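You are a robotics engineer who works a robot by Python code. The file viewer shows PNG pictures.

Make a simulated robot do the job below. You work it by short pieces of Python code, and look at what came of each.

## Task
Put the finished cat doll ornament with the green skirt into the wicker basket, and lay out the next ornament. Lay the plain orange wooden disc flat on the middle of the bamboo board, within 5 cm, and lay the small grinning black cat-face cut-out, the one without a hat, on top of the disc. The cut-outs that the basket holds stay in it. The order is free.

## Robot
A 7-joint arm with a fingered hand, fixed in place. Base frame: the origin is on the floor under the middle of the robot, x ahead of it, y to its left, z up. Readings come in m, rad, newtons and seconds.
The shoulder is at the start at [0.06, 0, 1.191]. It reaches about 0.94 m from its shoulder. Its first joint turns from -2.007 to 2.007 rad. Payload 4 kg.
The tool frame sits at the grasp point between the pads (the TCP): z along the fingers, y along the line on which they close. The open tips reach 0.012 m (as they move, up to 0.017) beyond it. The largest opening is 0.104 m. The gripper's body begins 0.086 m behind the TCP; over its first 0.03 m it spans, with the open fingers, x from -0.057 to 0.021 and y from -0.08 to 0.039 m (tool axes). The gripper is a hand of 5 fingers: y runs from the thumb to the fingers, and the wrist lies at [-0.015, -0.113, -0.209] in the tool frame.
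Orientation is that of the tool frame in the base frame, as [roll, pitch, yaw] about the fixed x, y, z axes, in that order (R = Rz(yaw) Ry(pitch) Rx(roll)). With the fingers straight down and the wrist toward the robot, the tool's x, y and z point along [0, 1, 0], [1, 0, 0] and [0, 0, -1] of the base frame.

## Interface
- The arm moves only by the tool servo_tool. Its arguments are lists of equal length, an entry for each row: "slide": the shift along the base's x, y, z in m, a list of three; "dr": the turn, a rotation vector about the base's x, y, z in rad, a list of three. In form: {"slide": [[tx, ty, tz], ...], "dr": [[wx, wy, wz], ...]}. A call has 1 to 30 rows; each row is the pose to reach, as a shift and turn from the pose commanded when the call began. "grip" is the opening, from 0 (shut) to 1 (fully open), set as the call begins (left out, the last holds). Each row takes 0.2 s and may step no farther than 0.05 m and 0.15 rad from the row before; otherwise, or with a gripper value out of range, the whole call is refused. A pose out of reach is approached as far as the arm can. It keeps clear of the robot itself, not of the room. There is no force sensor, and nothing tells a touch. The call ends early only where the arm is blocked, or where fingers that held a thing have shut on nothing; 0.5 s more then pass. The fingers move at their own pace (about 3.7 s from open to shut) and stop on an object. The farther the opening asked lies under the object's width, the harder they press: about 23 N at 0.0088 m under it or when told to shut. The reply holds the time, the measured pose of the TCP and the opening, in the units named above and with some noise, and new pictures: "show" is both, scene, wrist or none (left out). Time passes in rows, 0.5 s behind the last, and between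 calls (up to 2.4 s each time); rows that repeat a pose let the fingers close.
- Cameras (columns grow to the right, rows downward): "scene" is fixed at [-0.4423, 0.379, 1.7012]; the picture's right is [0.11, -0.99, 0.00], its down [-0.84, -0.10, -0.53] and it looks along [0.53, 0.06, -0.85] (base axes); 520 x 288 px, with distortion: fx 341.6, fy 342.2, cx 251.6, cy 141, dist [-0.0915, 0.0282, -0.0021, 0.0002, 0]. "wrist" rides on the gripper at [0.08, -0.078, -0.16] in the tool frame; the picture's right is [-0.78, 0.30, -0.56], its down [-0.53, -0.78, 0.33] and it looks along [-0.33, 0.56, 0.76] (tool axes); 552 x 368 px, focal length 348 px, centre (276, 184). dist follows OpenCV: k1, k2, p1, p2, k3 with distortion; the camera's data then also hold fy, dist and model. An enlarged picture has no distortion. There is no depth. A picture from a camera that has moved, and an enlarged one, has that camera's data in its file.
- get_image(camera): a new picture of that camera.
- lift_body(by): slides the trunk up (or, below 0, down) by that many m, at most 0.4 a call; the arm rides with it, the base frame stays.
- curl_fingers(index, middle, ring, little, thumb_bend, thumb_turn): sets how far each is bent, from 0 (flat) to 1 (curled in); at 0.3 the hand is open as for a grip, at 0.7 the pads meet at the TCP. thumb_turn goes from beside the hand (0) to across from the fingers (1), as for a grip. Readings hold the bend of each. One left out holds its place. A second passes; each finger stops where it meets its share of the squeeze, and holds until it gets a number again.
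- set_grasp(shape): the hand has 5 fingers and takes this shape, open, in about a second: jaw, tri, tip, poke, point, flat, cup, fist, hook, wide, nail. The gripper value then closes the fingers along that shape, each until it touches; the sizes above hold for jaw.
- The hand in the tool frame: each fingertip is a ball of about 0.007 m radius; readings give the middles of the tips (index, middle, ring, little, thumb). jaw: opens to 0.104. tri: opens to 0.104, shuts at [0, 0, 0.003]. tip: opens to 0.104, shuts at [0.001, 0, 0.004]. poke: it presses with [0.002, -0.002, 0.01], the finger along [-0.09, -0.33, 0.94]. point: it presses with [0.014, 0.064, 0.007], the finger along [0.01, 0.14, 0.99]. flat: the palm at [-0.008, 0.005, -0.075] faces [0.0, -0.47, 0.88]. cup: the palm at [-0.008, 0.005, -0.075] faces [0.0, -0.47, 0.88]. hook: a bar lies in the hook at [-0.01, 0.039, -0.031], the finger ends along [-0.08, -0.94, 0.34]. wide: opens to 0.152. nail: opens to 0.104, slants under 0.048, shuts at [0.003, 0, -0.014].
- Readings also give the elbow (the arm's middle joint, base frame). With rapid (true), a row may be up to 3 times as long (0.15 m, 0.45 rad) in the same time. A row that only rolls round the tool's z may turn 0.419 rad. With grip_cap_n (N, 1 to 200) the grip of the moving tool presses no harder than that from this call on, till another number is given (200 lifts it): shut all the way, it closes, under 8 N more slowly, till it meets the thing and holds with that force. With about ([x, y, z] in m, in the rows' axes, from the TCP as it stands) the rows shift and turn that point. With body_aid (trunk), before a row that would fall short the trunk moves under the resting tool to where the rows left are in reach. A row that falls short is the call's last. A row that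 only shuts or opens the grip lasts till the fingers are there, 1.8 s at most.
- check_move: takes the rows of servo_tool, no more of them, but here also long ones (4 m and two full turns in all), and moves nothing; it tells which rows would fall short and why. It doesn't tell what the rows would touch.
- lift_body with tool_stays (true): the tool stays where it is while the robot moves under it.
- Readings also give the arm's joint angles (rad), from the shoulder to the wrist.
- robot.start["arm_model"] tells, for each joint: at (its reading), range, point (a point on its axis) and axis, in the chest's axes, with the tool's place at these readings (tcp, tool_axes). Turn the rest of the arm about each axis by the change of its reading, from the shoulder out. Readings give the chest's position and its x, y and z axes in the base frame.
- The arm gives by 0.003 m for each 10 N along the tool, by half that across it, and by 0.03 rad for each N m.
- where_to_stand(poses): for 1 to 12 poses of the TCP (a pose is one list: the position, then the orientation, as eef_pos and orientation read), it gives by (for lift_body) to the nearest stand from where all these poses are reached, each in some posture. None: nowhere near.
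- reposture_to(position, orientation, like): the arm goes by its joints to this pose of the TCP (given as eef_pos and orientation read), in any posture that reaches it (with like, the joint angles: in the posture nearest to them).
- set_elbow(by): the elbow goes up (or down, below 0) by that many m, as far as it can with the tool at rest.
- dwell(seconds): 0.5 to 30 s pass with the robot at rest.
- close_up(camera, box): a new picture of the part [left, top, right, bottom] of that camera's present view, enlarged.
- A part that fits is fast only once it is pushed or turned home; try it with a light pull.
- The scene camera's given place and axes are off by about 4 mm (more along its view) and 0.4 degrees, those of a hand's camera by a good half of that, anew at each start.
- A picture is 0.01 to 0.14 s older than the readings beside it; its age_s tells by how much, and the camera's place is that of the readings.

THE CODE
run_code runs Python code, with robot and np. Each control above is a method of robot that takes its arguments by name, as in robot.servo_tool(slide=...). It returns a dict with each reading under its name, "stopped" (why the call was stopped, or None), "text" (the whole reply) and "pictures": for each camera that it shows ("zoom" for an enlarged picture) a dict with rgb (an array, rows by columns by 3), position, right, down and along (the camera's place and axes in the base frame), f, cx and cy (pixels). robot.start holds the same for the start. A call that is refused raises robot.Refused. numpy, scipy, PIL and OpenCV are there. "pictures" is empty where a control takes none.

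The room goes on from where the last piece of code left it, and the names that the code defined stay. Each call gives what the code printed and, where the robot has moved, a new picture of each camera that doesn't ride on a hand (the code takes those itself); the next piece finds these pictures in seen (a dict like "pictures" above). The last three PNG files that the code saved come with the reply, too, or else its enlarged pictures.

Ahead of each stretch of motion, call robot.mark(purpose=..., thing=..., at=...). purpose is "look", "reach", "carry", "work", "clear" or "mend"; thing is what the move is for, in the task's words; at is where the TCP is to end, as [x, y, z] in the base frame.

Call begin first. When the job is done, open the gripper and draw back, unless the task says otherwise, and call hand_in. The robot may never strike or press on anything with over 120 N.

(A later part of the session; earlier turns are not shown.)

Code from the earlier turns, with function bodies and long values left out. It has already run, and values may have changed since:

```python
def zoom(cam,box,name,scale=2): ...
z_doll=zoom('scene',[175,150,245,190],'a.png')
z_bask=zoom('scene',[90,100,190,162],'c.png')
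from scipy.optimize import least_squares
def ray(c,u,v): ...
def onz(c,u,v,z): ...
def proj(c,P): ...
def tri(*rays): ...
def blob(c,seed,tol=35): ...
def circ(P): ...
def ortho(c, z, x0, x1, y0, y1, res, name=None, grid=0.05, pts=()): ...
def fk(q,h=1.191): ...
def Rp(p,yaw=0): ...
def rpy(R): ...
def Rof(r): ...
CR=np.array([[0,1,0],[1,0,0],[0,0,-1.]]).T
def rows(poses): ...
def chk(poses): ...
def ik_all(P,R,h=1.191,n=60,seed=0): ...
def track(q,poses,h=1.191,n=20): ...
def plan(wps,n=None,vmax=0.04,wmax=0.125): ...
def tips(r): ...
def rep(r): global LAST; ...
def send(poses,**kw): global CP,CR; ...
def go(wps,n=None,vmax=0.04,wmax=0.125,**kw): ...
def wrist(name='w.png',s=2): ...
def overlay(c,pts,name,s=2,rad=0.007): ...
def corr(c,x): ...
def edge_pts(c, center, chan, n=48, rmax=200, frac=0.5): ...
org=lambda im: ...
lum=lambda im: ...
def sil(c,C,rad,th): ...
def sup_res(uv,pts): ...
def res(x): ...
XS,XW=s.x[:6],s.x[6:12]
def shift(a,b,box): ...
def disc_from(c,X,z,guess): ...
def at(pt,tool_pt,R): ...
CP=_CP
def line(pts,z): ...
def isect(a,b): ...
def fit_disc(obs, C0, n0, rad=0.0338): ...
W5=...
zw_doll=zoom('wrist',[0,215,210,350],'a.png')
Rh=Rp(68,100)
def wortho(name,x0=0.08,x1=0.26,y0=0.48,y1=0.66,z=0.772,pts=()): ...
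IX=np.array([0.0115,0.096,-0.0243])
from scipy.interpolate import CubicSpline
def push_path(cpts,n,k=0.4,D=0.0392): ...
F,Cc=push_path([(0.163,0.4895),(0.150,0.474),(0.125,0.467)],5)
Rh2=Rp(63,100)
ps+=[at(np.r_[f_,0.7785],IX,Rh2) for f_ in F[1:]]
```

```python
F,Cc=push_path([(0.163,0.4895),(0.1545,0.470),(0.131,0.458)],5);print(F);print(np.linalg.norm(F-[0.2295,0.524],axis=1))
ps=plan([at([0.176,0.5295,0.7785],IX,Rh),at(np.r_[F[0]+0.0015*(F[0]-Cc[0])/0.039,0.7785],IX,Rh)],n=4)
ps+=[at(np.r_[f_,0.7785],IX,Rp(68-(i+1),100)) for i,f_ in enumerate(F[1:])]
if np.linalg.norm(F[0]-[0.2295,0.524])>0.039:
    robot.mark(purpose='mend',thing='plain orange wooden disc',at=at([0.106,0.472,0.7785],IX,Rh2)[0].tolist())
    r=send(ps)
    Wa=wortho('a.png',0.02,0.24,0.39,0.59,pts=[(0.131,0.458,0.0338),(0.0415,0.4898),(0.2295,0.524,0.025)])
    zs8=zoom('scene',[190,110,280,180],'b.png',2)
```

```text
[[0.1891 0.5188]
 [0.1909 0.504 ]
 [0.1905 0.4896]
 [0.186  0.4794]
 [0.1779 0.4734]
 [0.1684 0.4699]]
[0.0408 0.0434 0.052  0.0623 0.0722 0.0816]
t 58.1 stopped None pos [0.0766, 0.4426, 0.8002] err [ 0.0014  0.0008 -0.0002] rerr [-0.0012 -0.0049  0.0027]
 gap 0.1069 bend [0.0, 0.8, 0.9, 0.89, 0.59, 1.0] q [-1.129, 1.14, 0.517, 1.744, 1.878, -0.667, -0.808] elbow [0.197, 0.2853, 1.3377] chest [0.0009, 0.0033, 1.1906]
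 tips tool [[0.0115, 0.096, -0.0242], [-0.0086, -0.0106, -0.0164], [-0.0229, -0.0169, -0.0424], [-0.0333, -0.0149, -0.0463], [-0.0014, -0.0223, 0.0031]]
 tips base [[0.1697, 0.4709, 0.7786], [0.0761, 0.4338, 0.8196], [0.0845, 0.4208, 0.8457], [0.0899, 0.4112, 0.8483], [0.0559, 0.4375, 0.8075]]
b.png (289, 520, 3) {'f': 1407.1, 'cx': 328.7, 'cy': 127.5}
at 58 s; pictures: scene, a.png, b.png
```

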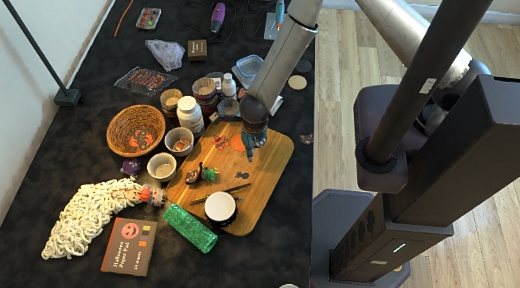

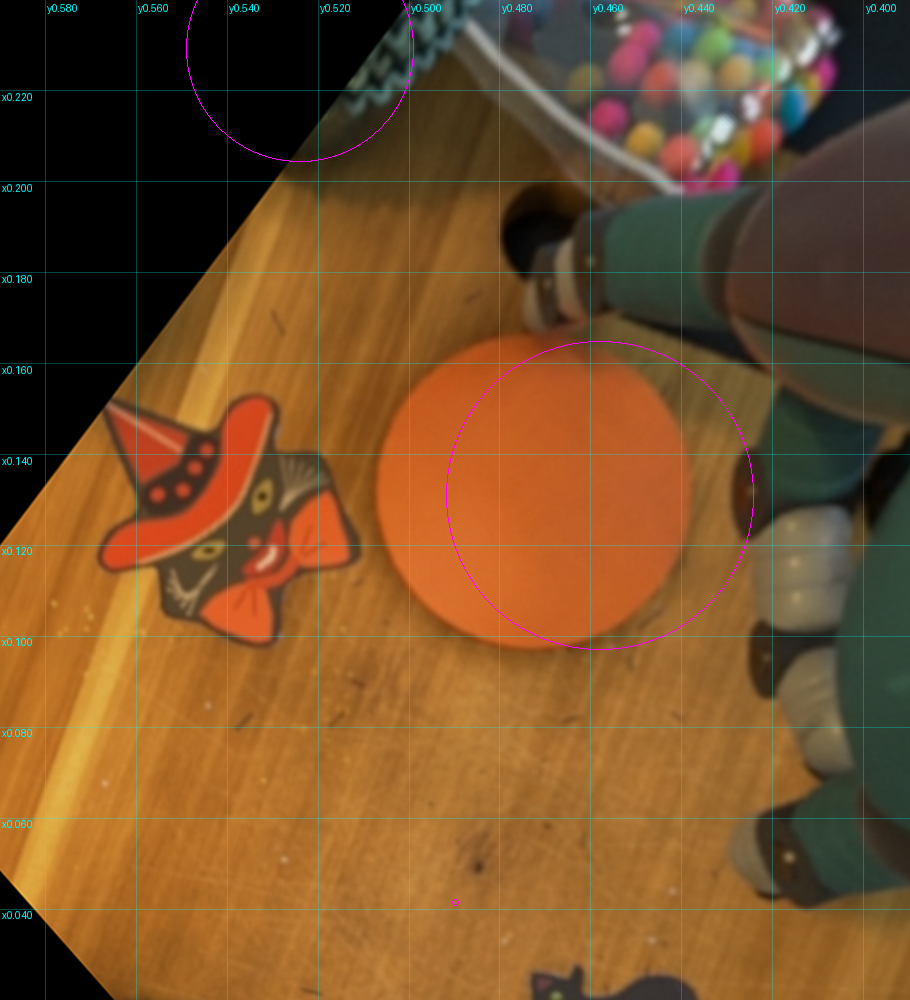

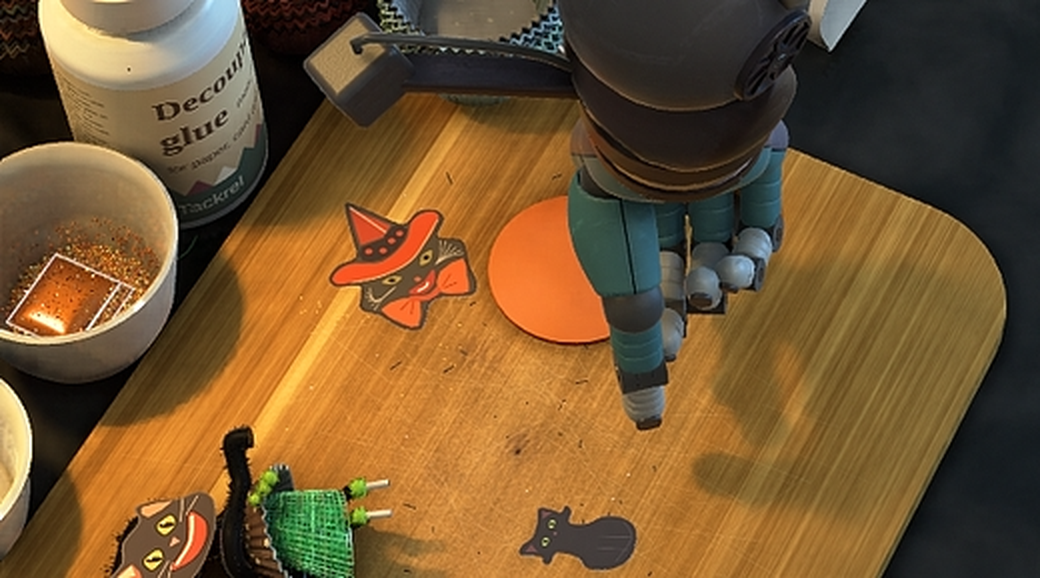

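```python
r=go([at([0.128,0.4705,0.7785],IX,Rh2)],n=5)
Wa=wortho('a.png',-0.02,0.20,0.39,0.59,pts=[(0.066,0.484,0.0338),(0.0415,0.4898)])
```

```text
t 60.5 stopped None pos [0.0355, 0.4428, 0.8011] err [0.0006 0.0004 0.0007] rerr [-0.0012 -0.0049  0.0027]
 gap 0.1094 bend [0.0, 0.8, 0.9, 0.89, 0.59, 1.0] q [-1.22, 1.147, 0.527, 1.738, 1.888, -0.686, -0.728] elbow [0.1692, 0.2985, 1.3349] chest [0.0007, 0.0034, 1.1909]
 tips tool [[0.0122, 0.0974, -0.0271], [-0.0086, -0.0106, -0.0164], [-0.0229, -0.0169, -0.0424], [-0.0333, -0.0149, -0.0463], [-0.0014, -0.0223, 0.0031]]
 tips base [[0.131, 0.4723, 0.7815], [0.035, 0.434, 0.8205], [0.0434, 0.421, 0.8466], [0.0488, 0.4114, 0.8492], [0.0148, 0.4377, 0.8084]]
at 60 s; pictures: scene, a.png
```

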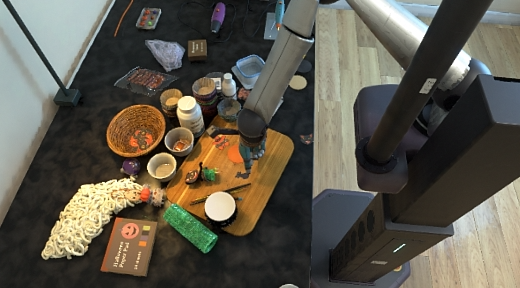

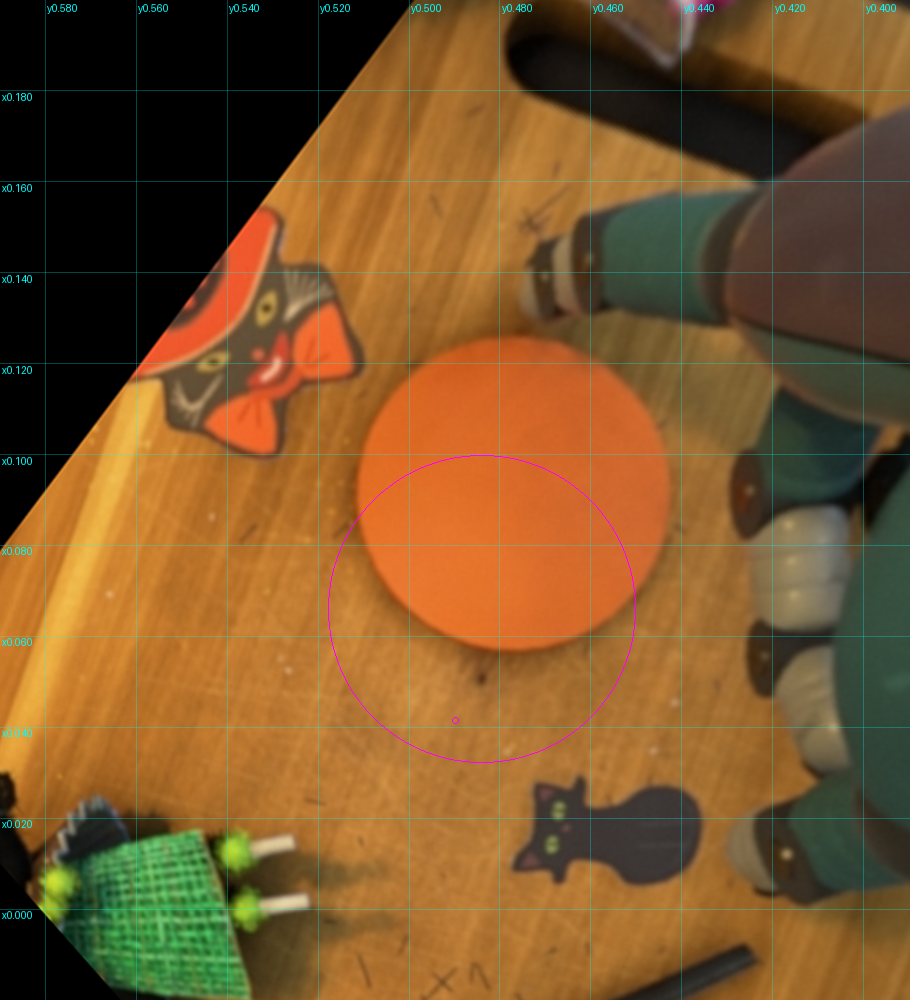

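```python
r=go([at([0.126,0.4703,0.7775],IX,Rh2),at([0.1005,0.4705,0.7775],IX,Rh2)],n=5)
Wa=wortho('a.png',-0.04,0.18,0.41,0.63,pts=[(0.066,0.484,0.0338),(0.0415,0.4898)])
W8=wrist('b.png')
```

```text
t 62.2 stopped None pos [0.0068, 0.4436, 0.7994] err [-0.0006  0.0012 -0.    ] rerr [-0.0021 -0.0051  0.0017]
 gap 0.1071 bend [0.0, 0.8, 0.9, 0.89, 0.59, 1.0] q [-1.274, 1.159, 0.545, 1.726, 1.892, -0.712, -0.677] elbow [0.1532, 0.3079, 1.3323] chest [0.0006, 0.0034, 1.1909]
 tips tool [[0.0118, 0.0969, -0.0257], [-0.0086, -0.0106, -0.0164], [-0.0229, -0.0169, -0.0424], [-0.0333, -0.0149, -0.0463], [-0.0014, -0.0223, 0.0031]]
 tips base [[0.1013, 0.4724, 0.7787], [0.0062, 0.4348, 0.8188], [0.0147, 0.4219, 0.8449], [0.02, 0.4123, 0.8476], [-0.0139, 0.4385, 0.8067]]
at 62 s; pictures: scene, a.png, b.png
```

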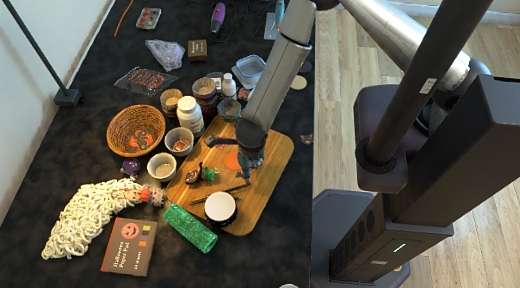

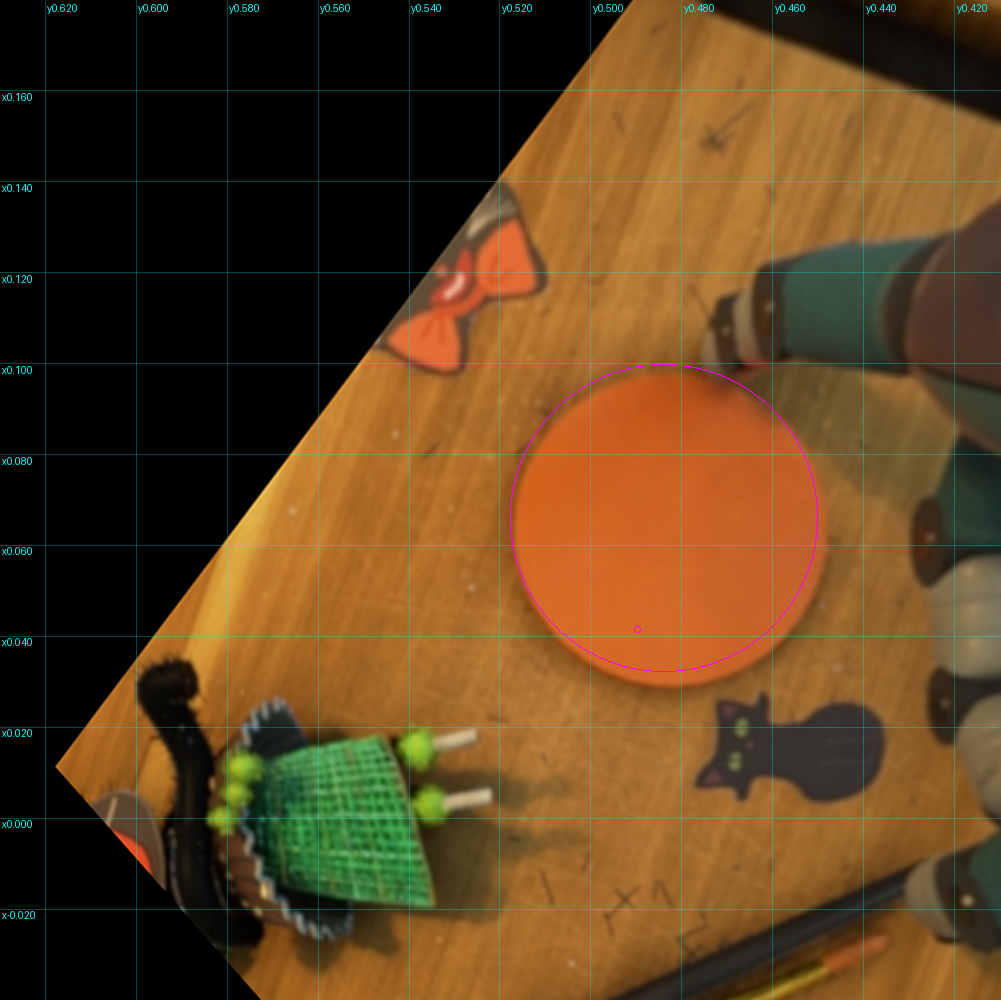

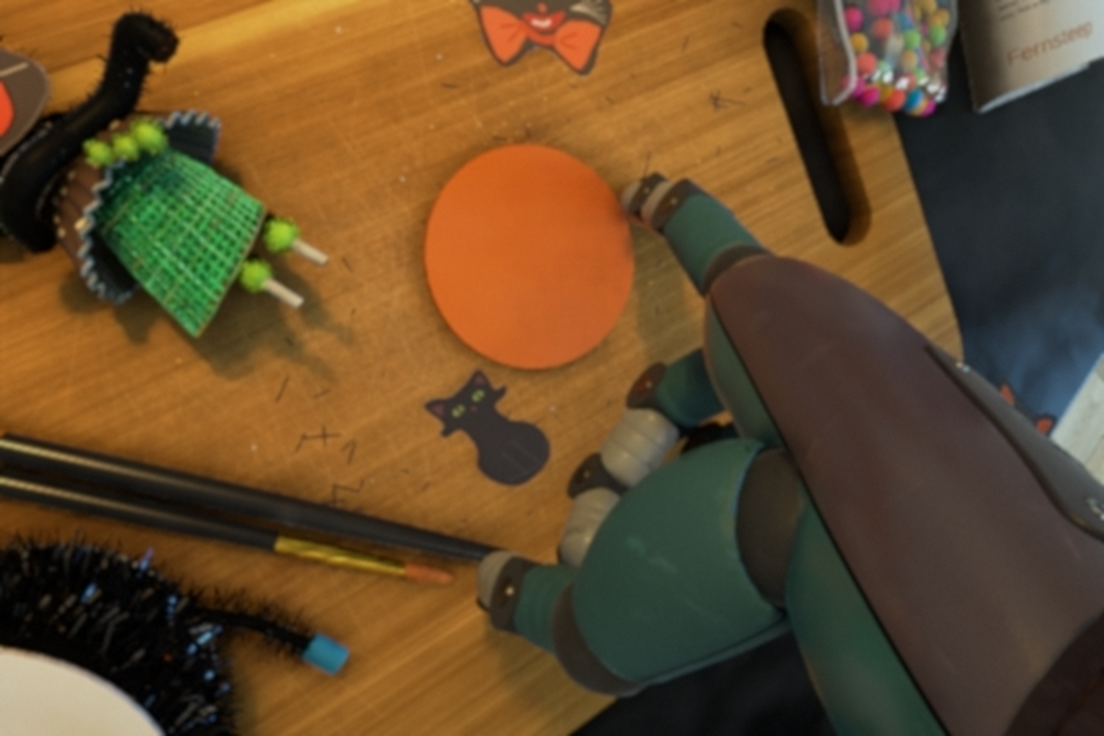

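```python
cs,cw=corr(z_doll,XS),corr(zw_doll,XW)
DP={}
for nm,a,b in [('foot1',(654,267),(1005,479)),('foot2',(657,319),(957,560)),('pom1',(598,273),(922,440)),('pom2',(601,325),(876,516)),('eye1',(266,340),(330,247)),('eye2',(244,400),(226,321)),('nose',(279,370),(322,305)),('cp1',(444,257),(694,350)),('cp3',(421,294),(611,394)),('arm',(412,187),(730,178)),('ear1',(217,306),(268,137)),('ear2',(162,450),(26,308))]:
    P,e=tri(ray(cs,a[0]/2,a[1]/2),ray(cw,b[0]/2,b[1]/2));DP[nm]=P;print(nm,P,round(e[0],4))
c8=corr(W8,XW);c5=corr(W5,XW)
print('hem centre',tri(ray(cs,582/2,362/2),ray(cw,822/2,477/2),ray(c8,230/2,272/2),ray(c5,548/2,642/2)))
print('collar centre',tri(ray(cs,485/2,348/2),ray(cw,690/2,390/2),ray(c8,165/2,210/2),ray(c5,519/2,688/2)))
print('hem width',np.linalg.norm(onz(cw,887/2,347/2,0.805)-onz(cw,758/2,608/2,0.805)),'collar',np.linalg.norm(onz(cw,800/2,210/2,0.795)-onz(cw,585/2,572/2,0.795)))
zb2=zoom('scene',[90,100,190,180],'a.png',3);cb=corr(zb2,XS)
ortho(corr(z_bask,XS),0.765,0.0,0.28,0.68,0.96,0.0003,'b.png',0.02)
zw_doll2=zoom('wrist',[0,0,200,190],'c.png')
```

```text
foot1 [0.016  0.5257 0.8021] 0.0005
foot2 [0.0047 0.5233 0.801 ] 0.0004
pom1 [0.0136 0.5371 0.8015] 0.0004
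pom2 [0.0029 0.5347 0.7995] 0.0002
eye1 [-0.008   0.6031  0.7989] 0.0004
eye2 [-0.0209  0.6054  0.7967] 0.0005
nose [-0.0138  0.5993  0.7975] 0.0004
cp1 [0.0088 0.5675 0.8113] 0.0004
cp3 [0.     0.5708 0.8109] 0.0006
arm [0.0253 0.5775 0.8093] 0.0003
ear1 [-0.002   0.6152  0.7999] 0.0011
ear2 [-0.0322  0.6209  0.793 ] 0.0007
hem centre (array([0.0002, 0.5397, 0.786 ]), [0.0006185723664215785, 0.0009278233334963316, 0.0016748735775270114, 0.002299258278906415])
collar centre (array([0.0001, 0.5599, 0.7896]), [0.0006158371094972663, 0.001080864747768437, 0.002082980683060681, 0.0022181790187239237])
hem width 0.03313608680103841 collar 0.048332634687750634
a.png (289, 520, 3) {'f': 1209.6, 'cx': 661.8, 'cy': 147.3}
c.png (368, 552, 3) {'f': 673.0, 'cx': 534.6, 'cy': 356.4}
at 62 s; pictures: a.png, b.png, c.png
```

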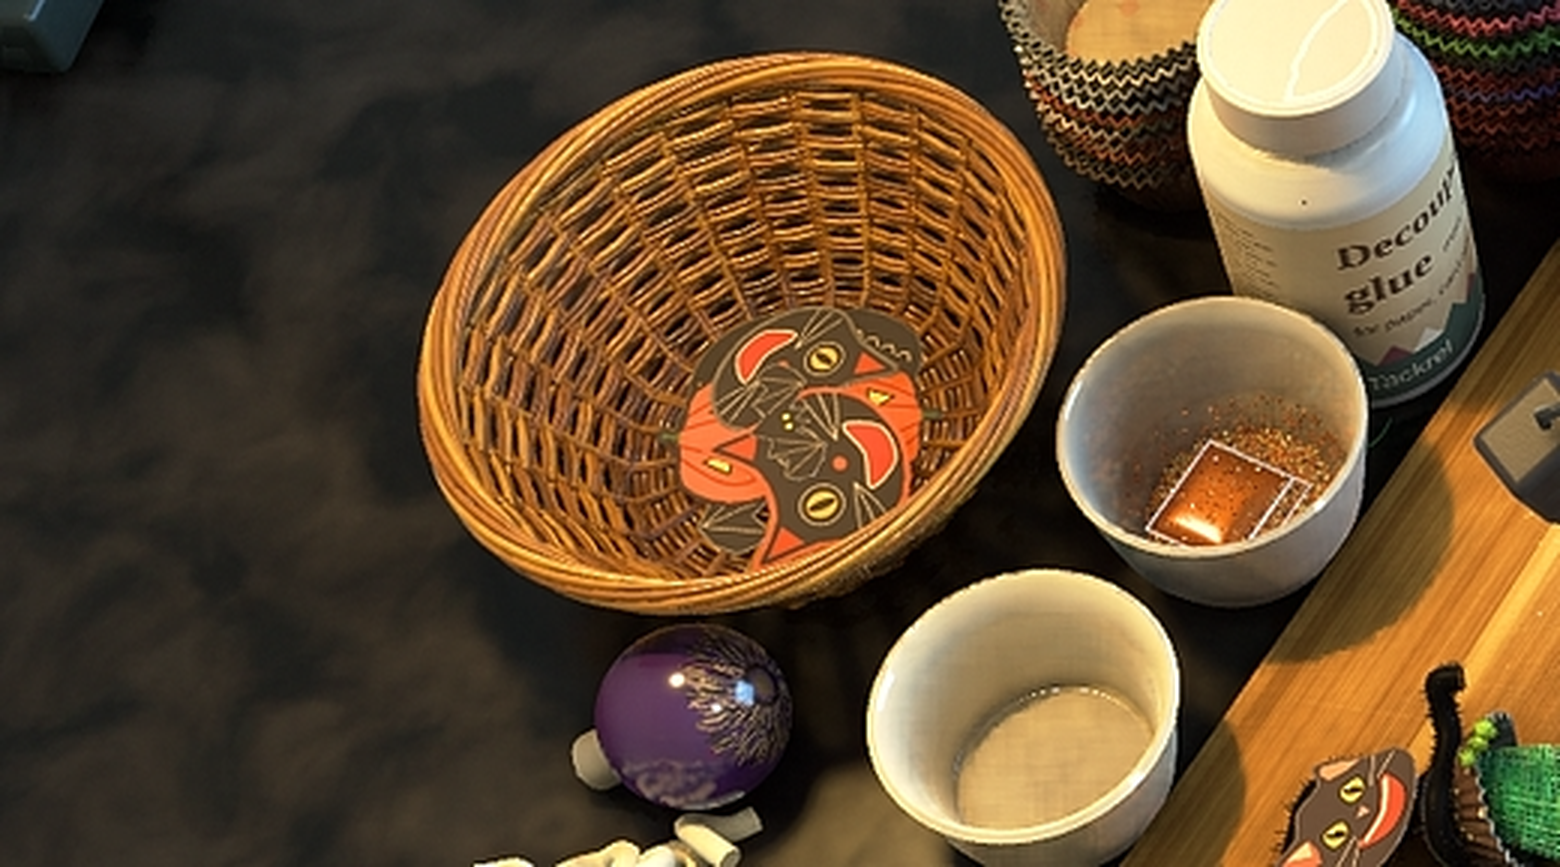

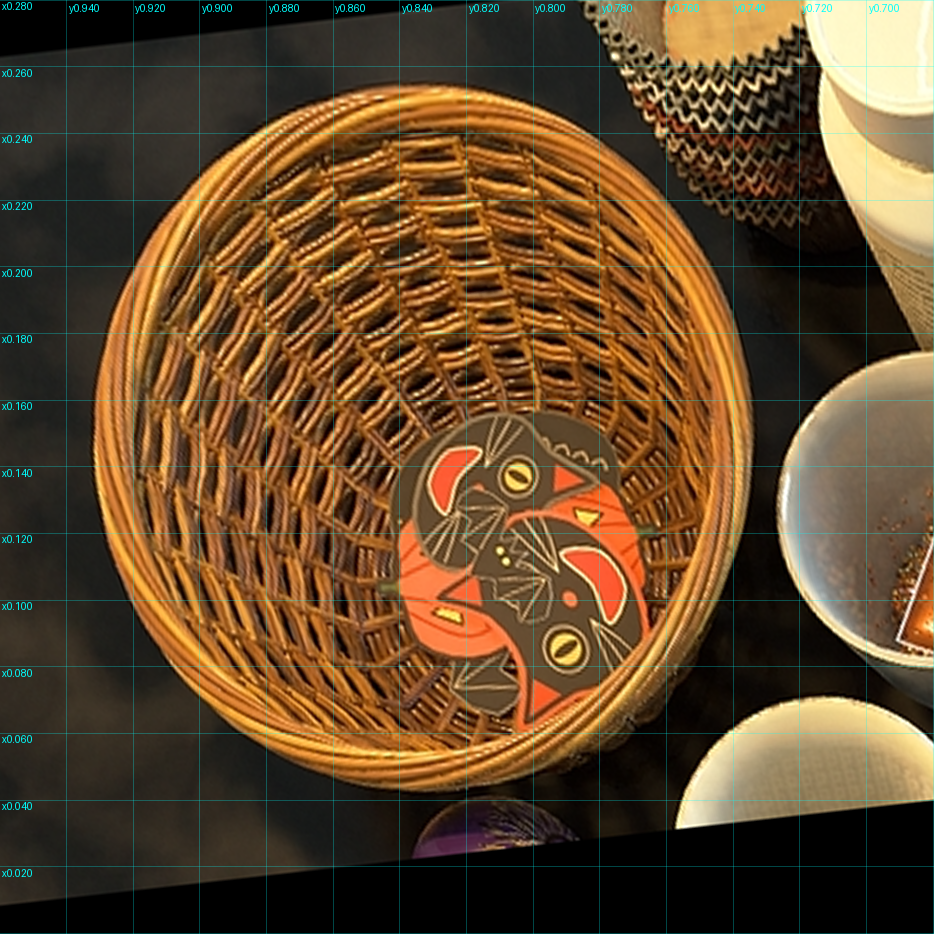

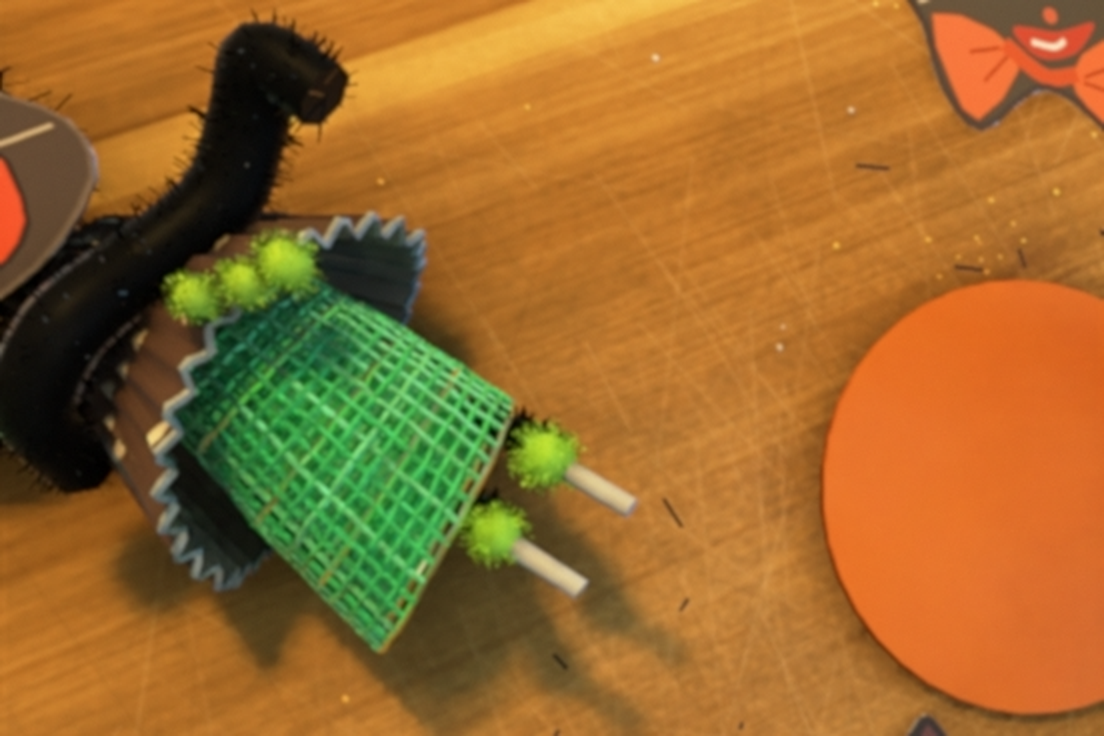

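```python
c9=corr(zw_doll2,XW)
# silhouette lines of the skirt cone in four views
SIL=[(cs,[(490,279),(575,280)]),(cs,[(505,427),(585,445)]),(cw,[(760,290),(880,335)]),(cw,[(620,490),(752,603)]),(c9,[(335,290),(510,398)]),(c9,[(200,460),(372,645)]),(c5,[(501,635),(484,685)]),(c5,[(586,665),(545,708)])]
def f(x):
    A=np.array([x[0],0.562,x[1]]);B=np.array([x[2],0.538,x[3]]);o=[]
    for c,pts in SIL:
        for u,v in pts:
            O,d=ray(c,u/2,v/2);t=np.linspace(-0.4,1.4,200)[:,None];P=A+t*(B-A);rad=x[4]+t[:,0]*(x[5]-x[4])
            o.append((np.linalg.norm(np.cross(P-O,d),axis=1)-rad).min())
    return np.array(o)
s=least_squares(f,[0,0.793,0.006,0.798,0.012,0.017],x_scale=0.001);print(s.x,s.fun.round(4))
Rg=Rp(90,106);G=np.array([0.002,0.553,0.796])
Rb=Rp(99,165);Bk=np.array([0.118,0.787,0.805])
path=[([0.0,0.50,0.87],Rp(80,104)),(G+[0,0,0.05],Rg),(G,Rg),(G+[0,0,0.1],Rg),(Bk+[0,0,0.1],Rb),(Bk,Rb)]
chk(path);q=track(LAST['joint angles'],path)
print(robot.where_to_stand(poses=[list(P)+rpy(R) for P,R in path[1:]])['text'])
```

```text
[-0.0003  0.7876  0.0011  0.7845  0.0133  0.0174] [ 0.0016  0.0003 -0.0002 -0.0012 -0.0007 -0.0005  0.0006  0.0008 -0.0009 -0.0009  0.0005  0.0014  0.0016 -0.     -0.0013 -0.001 ]
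every row is in reach
fingertips at the last pose, as now bent (base frame): [[0.13, 0.878, 0.845], [0.123, 0.773, 0.82], [0.134, 0.759, 0.845], [0.145, 0.757, 0.849], [0.113, 0.767, 0.799]]
[0.   0.5  0.87] q [-1.46  1.07  0.54  1.57  1.92 -1.02 -0.72] elbow [0.09 0.3  1.36] wrist [-0.07  0.47  1.1 ] err 0.0000
[0.002 0.553 0.846] q [-1.6   1.21  0.45  1.33  1.85 -1.14 -0.74] elbow [0.05 0.33 1.31] wrist [-0.1   0.51  1.06] err 0.0000
[0.002 0.553 0.796] q [-1.62  1.33  0.42  1.26  1.81 -1.1  -0.71] elbow [0.04 0.34 1.28] wrist [-0.1   0.51  1.01] err 0.0000
[0.002 0.553 0.896] q [-1.58  1.11  0.48  1.38  1.89 -1.18 -0.8 ] elbow [0.06 0.31 1.35] wrist [-0.1   0.51  1.11] err 0.0000
[0.118 0.787 0.905] q [-1.3   1.42  0.62  0.75  1.72 -0.48 -2.15] elbow [0.15 0.33 1.25] wrist [0.09 0.64 1.09] err 0.0000
[0.118 0.787 0.805] q [-1.36  1.64  0.58  0.55  1.68 -0.4  -2.13] elbow [0.13 0.34 1.17] wrist [0.09 0.64 0.99] err 0.0000
by: -0.1
at 62 s; pictures: scene
```

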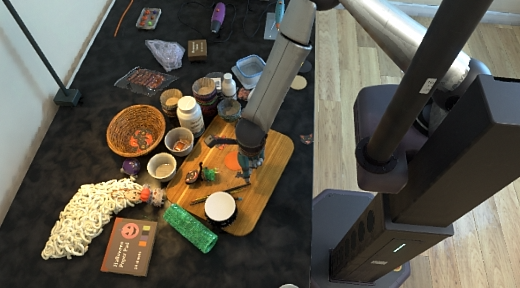

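```python
G=np.array([-0.0015,0.5455,0.7888])
robot.mark(purpose='reach',thing='cat doll ornament with the green skirt',at=G.tolist())
ps=[(CP+[0.002,0,0.008],CR)]
_CP=CP.copy();CP=ps[0][0];ps+=plan([([0.010,0.455,0.838],Rp(66,100)),([0.002,0.525,0.858],Rp(85,105)),(G+[0,0,0.05],Rg)],n=11);CP=_CP
r=send(ps,grip=0.53,grip_cap_n=200)
W9=wrist('a.png');overlay(corr(W9,XW),list(tips(r))+[G+Rg@np.array(t) for t in [(0.006,0.022,0.004),(-0.011,0.022,0.004),(0,-0.023,0.003)]],'a.png',2)
zs8=zoom('scene',[170,120,270,200],'b.png',2)
```

```text
t 66.0 stopped None pos [-0.0016, 0.5463, 0.8386] err [-0.0001  0.0008 -0.0002] rerr [-0.0025  0.0051 -0.0011]
 gap 0.0551 bend [0.49, 0.49, 0.49, 0.49, 0.49, 1.0] q [-1.606, 1.211, 0.449, 1.365, 1.836, -1.124, -0.71] elbow [0.0503, 0.3281, 1.3152] chest [-0.0005, 0.0031, 1.1905]
 tips tool [[0.0058, 0.0333, 0.0041], [-0.0108, 0.0348, 0.0032], [-0.0269, 0.0341, 0.0001], [-0.0415, 0.0367, -0.0123], [0.0, -0.0353, 0.0028]]
 tips base [[0.0288, 0.561, 0.8343], [0.0348, 0.5455, 0.8352], [0.0386, 0.5298, 0.8383], [0.0451, 0.5165, 0.8507], [-0.0356, 0.5366, 0.836]]
b.png (289, 520, 3) {'f': 1225.6, 'cx': 374.4, 'cy': 75.4}
at 66 s; pictures: scene, a.png, b.png
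```

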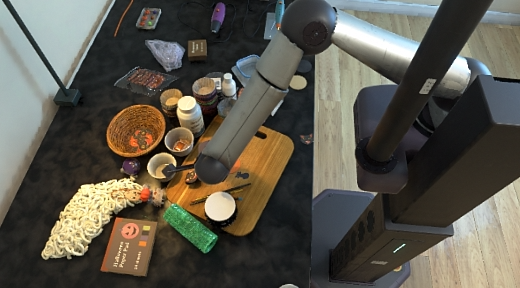

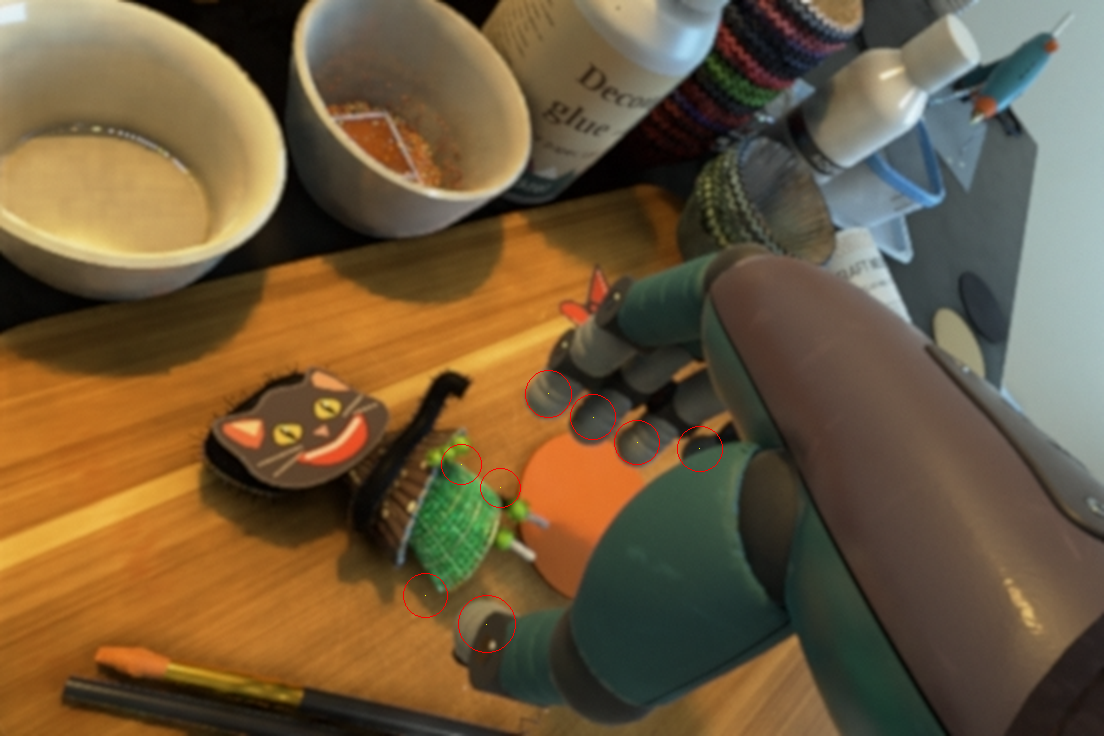

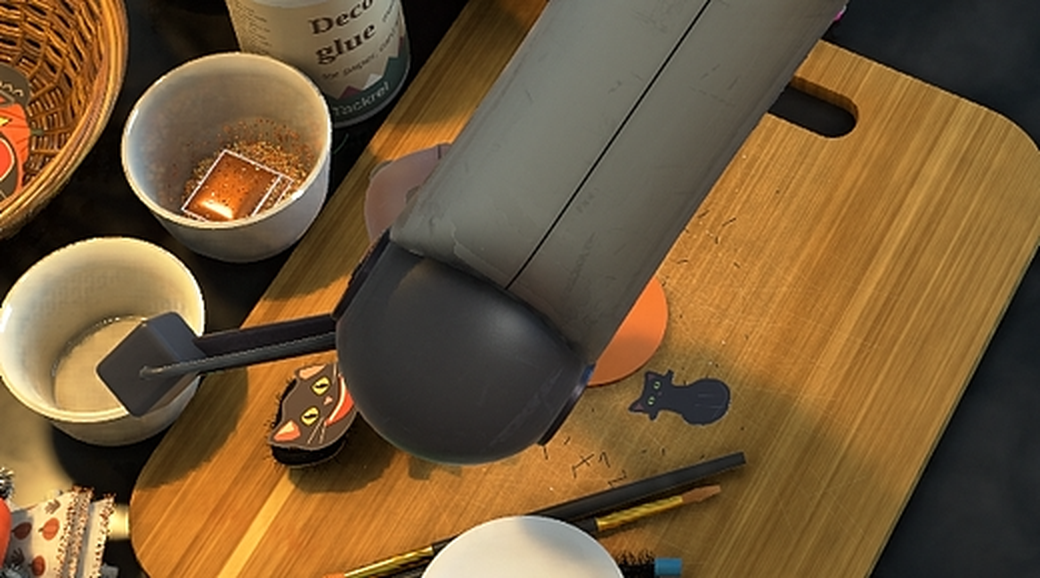

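```python
Rg=Rp(90,102);G=np.array([-0.001,0.5465,0.7885])
r=go([(G,Rg)],n=5)
zg=zoom('wrist',[80,130,380,330],'a.png');overlay(corr(zg,XW),[G+Rg@np.array(t) for t in [(0.006,0.022,0.004),(-0.011,0.022,0.004),(0,-0.023,0.003)]],'a.png',2)
```

```text
t 67.5 stopped None pos [-0.0026, 0.5463, 0.7892] err [-0.0016 -0.0002  0.0007] rerr [ 0.0003 -0.0016  0.0018]
 gap 0.0551 bend [0.49, 0.49, 0.49, 0.49, 0.49, 1.0] q [-1.63, 1.34, 0.431, 1.258, 1.829, -1.131, -0.648] elbow [0.0409, 0.3407, 1.2695] chest [-0.0006, 0.0031, 1.1906]
 tips tool [[0.0058, 0.0333, 0.0041], [-0.0108, 0.0348, 0.0032], [-0.0269, 0.0341, 0.0001], [-0.0415, 0.0367, -0.0123], [0.0, -0.0353, 0.0028]]
 tips base [[0.0288, 0.559, 0.7852], [0.0337, 0.543, 0.7861], [0.0364, 0.5271, 0.7892], [0.042, 0.5134, 0.8016], [-0.0371, 0.5389, 0.7863]]
a.png (368, 552, 3) {'f': 639.4, 'cx': 360.6, 'cy': 99.4}
at 67 s; pictures: scene, a.png
```

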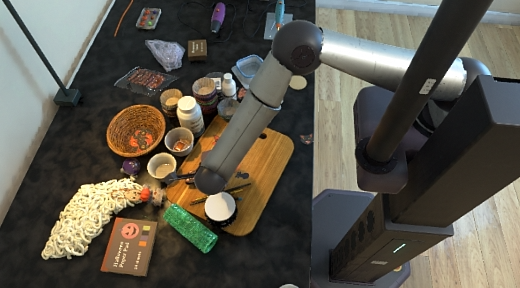

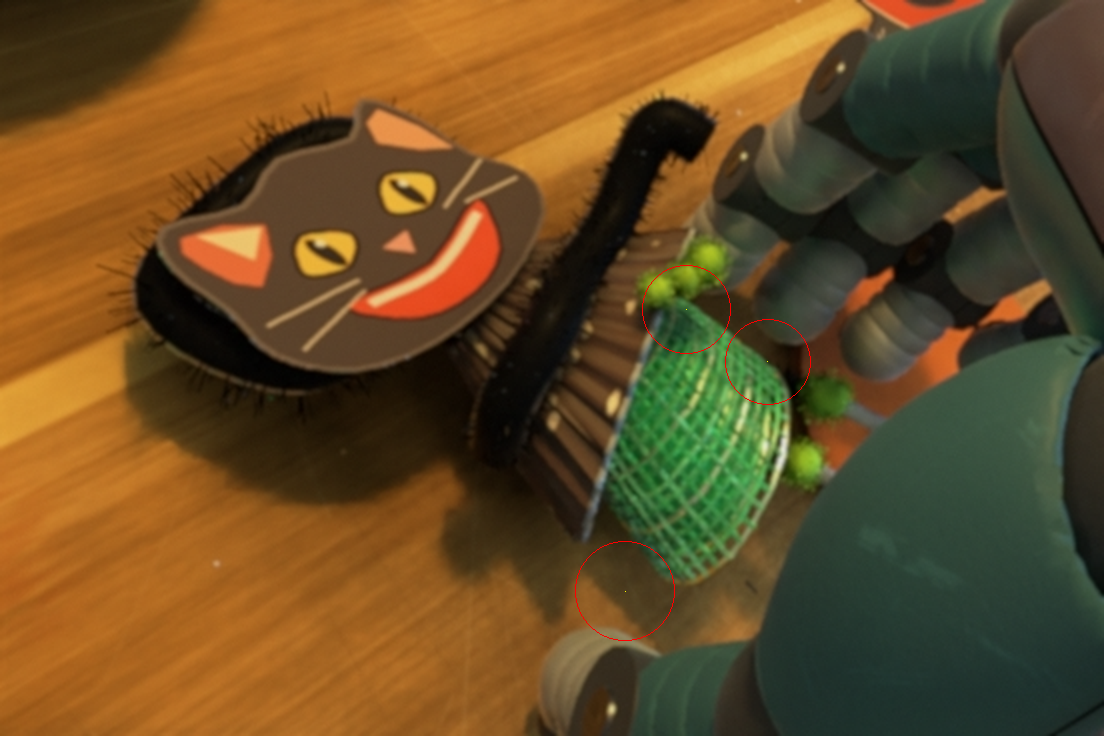

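```python
r=send([(CP,CR)],grip=0.0,grip_cap_n=5)
zg=zoom('wrist',[80,130,380,330],'a.png');overlay(corr(zg,XW),tips(r),'a.png',2)
```

```text
t 70.4 stopped None pos [-0.0027, 0.5462, 0.7891] err [-0.0017 -0.0003  0.0006] rerr [ 0.0001 -0.0006  0.0018]
 gap 0.0164 bend [0.59, 0.71, 0.7, 0.7, 0.62, 1.0] q [-1.63, 1.34, 0.431, 1.26, 1.829, -1.129, -0.648] elbow [0.0409, 0.3407, 1.2695] chest [-0.0006, 0.0031, 1.1905]
 tips tool [[0.0057, 0.0219, 0.0039], [-0.0114, 0.0036, 0.0027], [-0.0268, 0.0073, 0.0004], [-0.0431, 0.0092, -0.012], [0.0003, -0.0191, 0.0035]]
 tips base [[0.0175, 0.5564, 0.7852], [0.0032, 0.5358, 0.7864], [0.0101, 0.5215, 0.7887], [0.0153, 0.506, 0.8011], [-0.0214, 0.5425, 0.7856]]
a.png (368, 552, 3) {'f': 639.4, 'cx': 360.6, 'cy': 99.4}
at 70 s; pictures: scene, a.png
```

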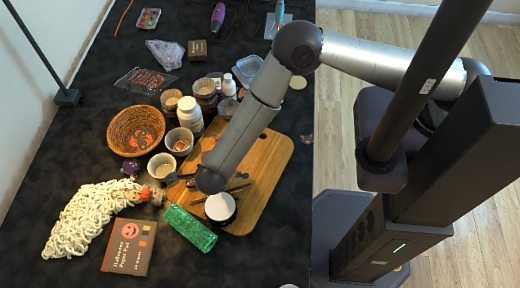

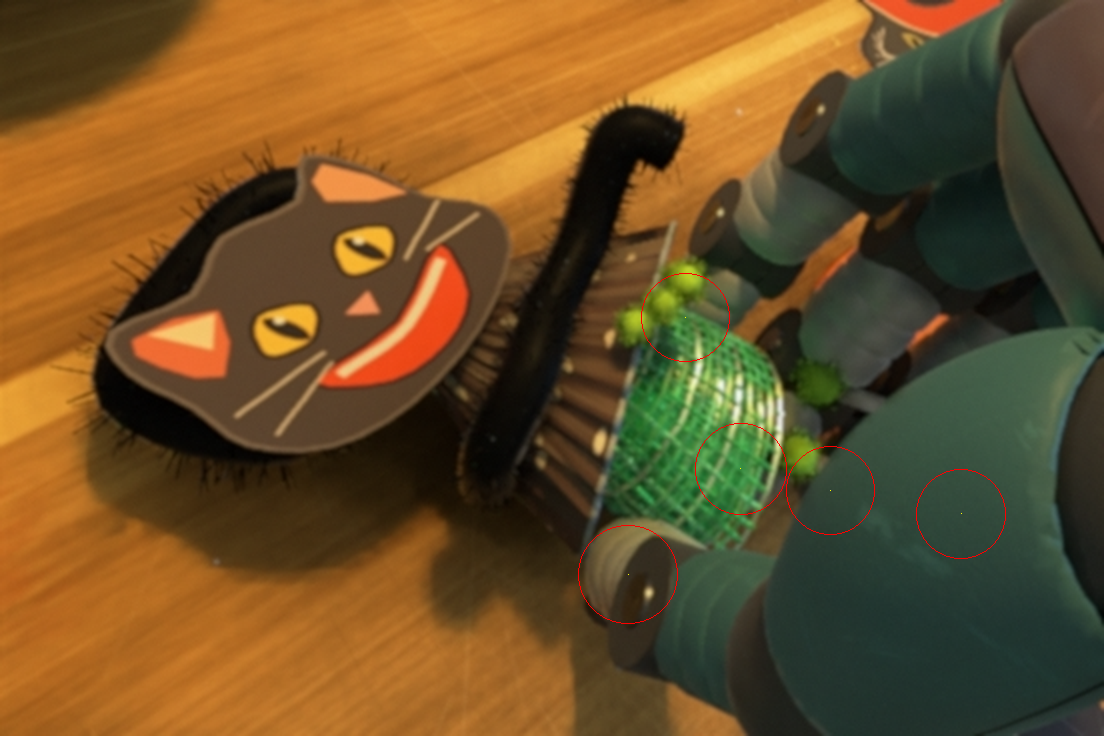

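```python
robot.mark(purpose='carry',thing='cat doll ornament with the green skirt',at=Bk.tolist())
r=go([(CP+[0,0,0.035],CR)],n=5)
zg2=zoom('wrist',[80,130,380,330],'a.png')
zs8=zoom('scene',[160,145,230,200],'b.png',2)
```

```text
t 71.8 stopped None pos [-0.0014, 0.5464, 0.8249] err [-0.0004 -0.0001  0.0014] rerr [ 0.0001 -0.0006  0.0018]
 gap 0.0161 bend [0.59, 0.71, 0.7, 0.7, 0.62, 1.0] q [-1.62, 1.262, 0.44, 1.309, 1.861, -1.15, -0.674] elbow [0.0445, 0.3344, 1.2964] chest [0.0001, 0.0033, 1.1921]
 tips tool [[0.0057, 0.0219, 0.0039], [-0.0114, 0.0036, 0.0027], [-0.0268, 0.0073, 0.0004], [-0.0431, 0.0092, -0.012], [0.0003, -0.0191, 0.0035]]
 tips base [[0.0188, 0.5566, 0.821], [0.0045, 0.536, 0.8222], [0.0114, 0.5217, 0.8245], [0.0166, 0.5062, 0.8369], [-0.0201, 0.5427, 0.8214]]
a.png (368, 552, 3) {'f': 639.4, 'cx': 360.6, 'cy': 99.4}
b.png (289, 520, 3) {'f': 1775.8, 'cx': 556.4, 'cy': -20.9}
at 72 s; pictures: scene, a.png, b.png
```

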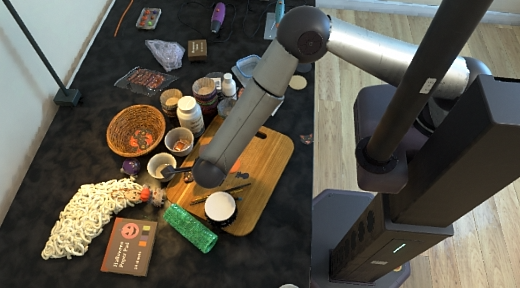

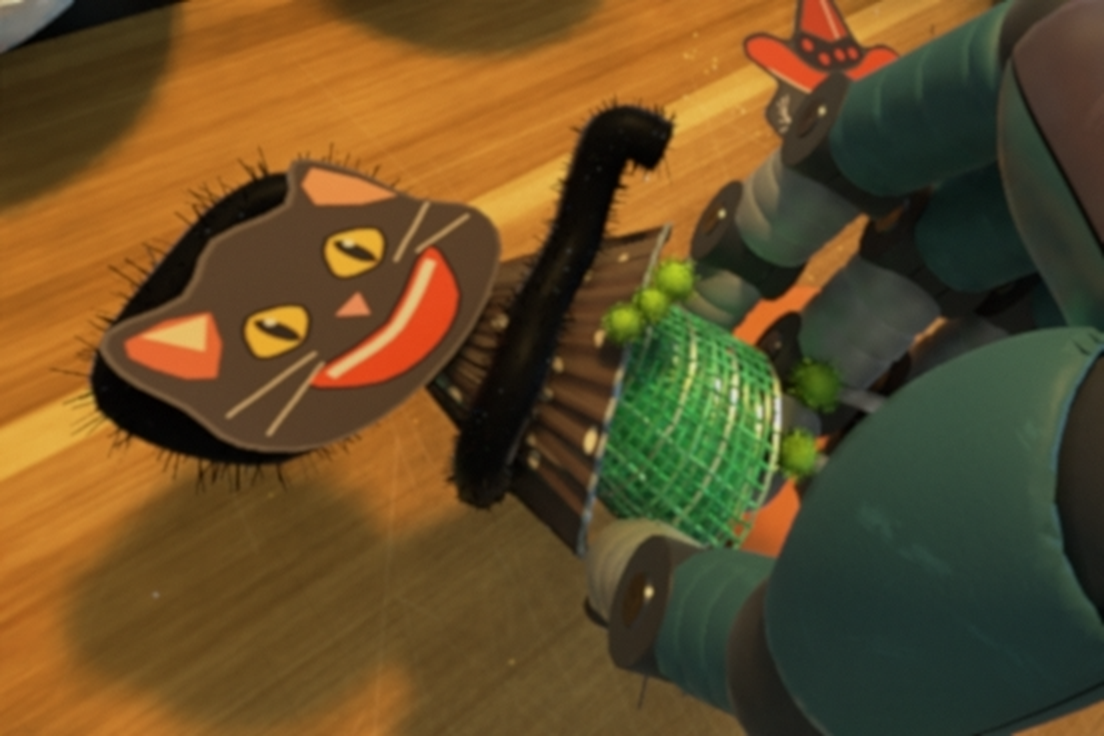

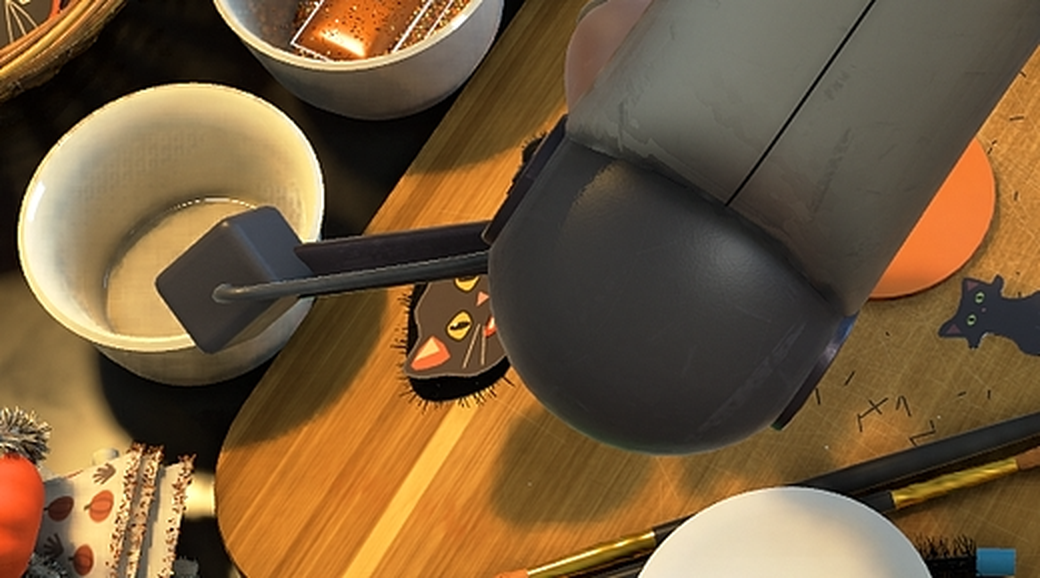

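```python
Rb=Rp(99,160)
ps=plan([([0.003,0.565,0.882],Rp(91,108)),([0.055,0.68,0.905],Rp(95,135)),([0.108,0.775,0.89],Rp(99,158)),([0.117,0.787,0.86],Rb)],n=13)
c=chk(ps)
if 'every row is in reach' in c:
    r=send(ps)
    W10=wrist('a.png');zs10=zoom('scene',[90,90,200,180],'b.png',3)
```

```text
every row is in reach
fingertips at the last pose, as now bent (base frame): [[0.119, 0.811, 0.86], [0.129, 0.788, 0.858], [0.145, 0.785, 0.861], [0.16, 0.779, 0.874], [0.111, 0.77, 0.854]]
t 75.2 stopped None pos [0.1184, 0.7888, 0.8587] err [ 0.0014  0.0018 -0.0013] rerr [ 0.0012  0.0017 -0.0005]
 gap 0.0154 bend [0.59, 0.71, 0.7, 0.7, 0.62, 1.0] q [-1.351, 1.494, 0.564, 0.684, 1.635, -0.499, -1.969] elbow [0.1349, 0.3403, 1.2179] chest [0.0009, 0.004, 1.1908]
 tips tool [[0.0057, 0.0219, 0.0039], [-0.0111, 0.0039, 0.0045], [-0.0268, 0.0073, 0.0004], [-0.0431, 0.0092, -0.012], [-0.0005, -0.0189, 0.0025]]
 tips base [[0.1207, 0.8116, 0.8583], [0.1304, 0.7893, 0.8548], [0.1461, 0.7865, 0.8594], [0.1614, 0.7808, 0.8719], [0.1126, 0.7715, 0.8533]]
b.png (289, 520, 3) {'f': 1075.1, 'cx': 601.2, 'cy': 163.0}
at 75 s; pictures: scene, a.png, b.png
```

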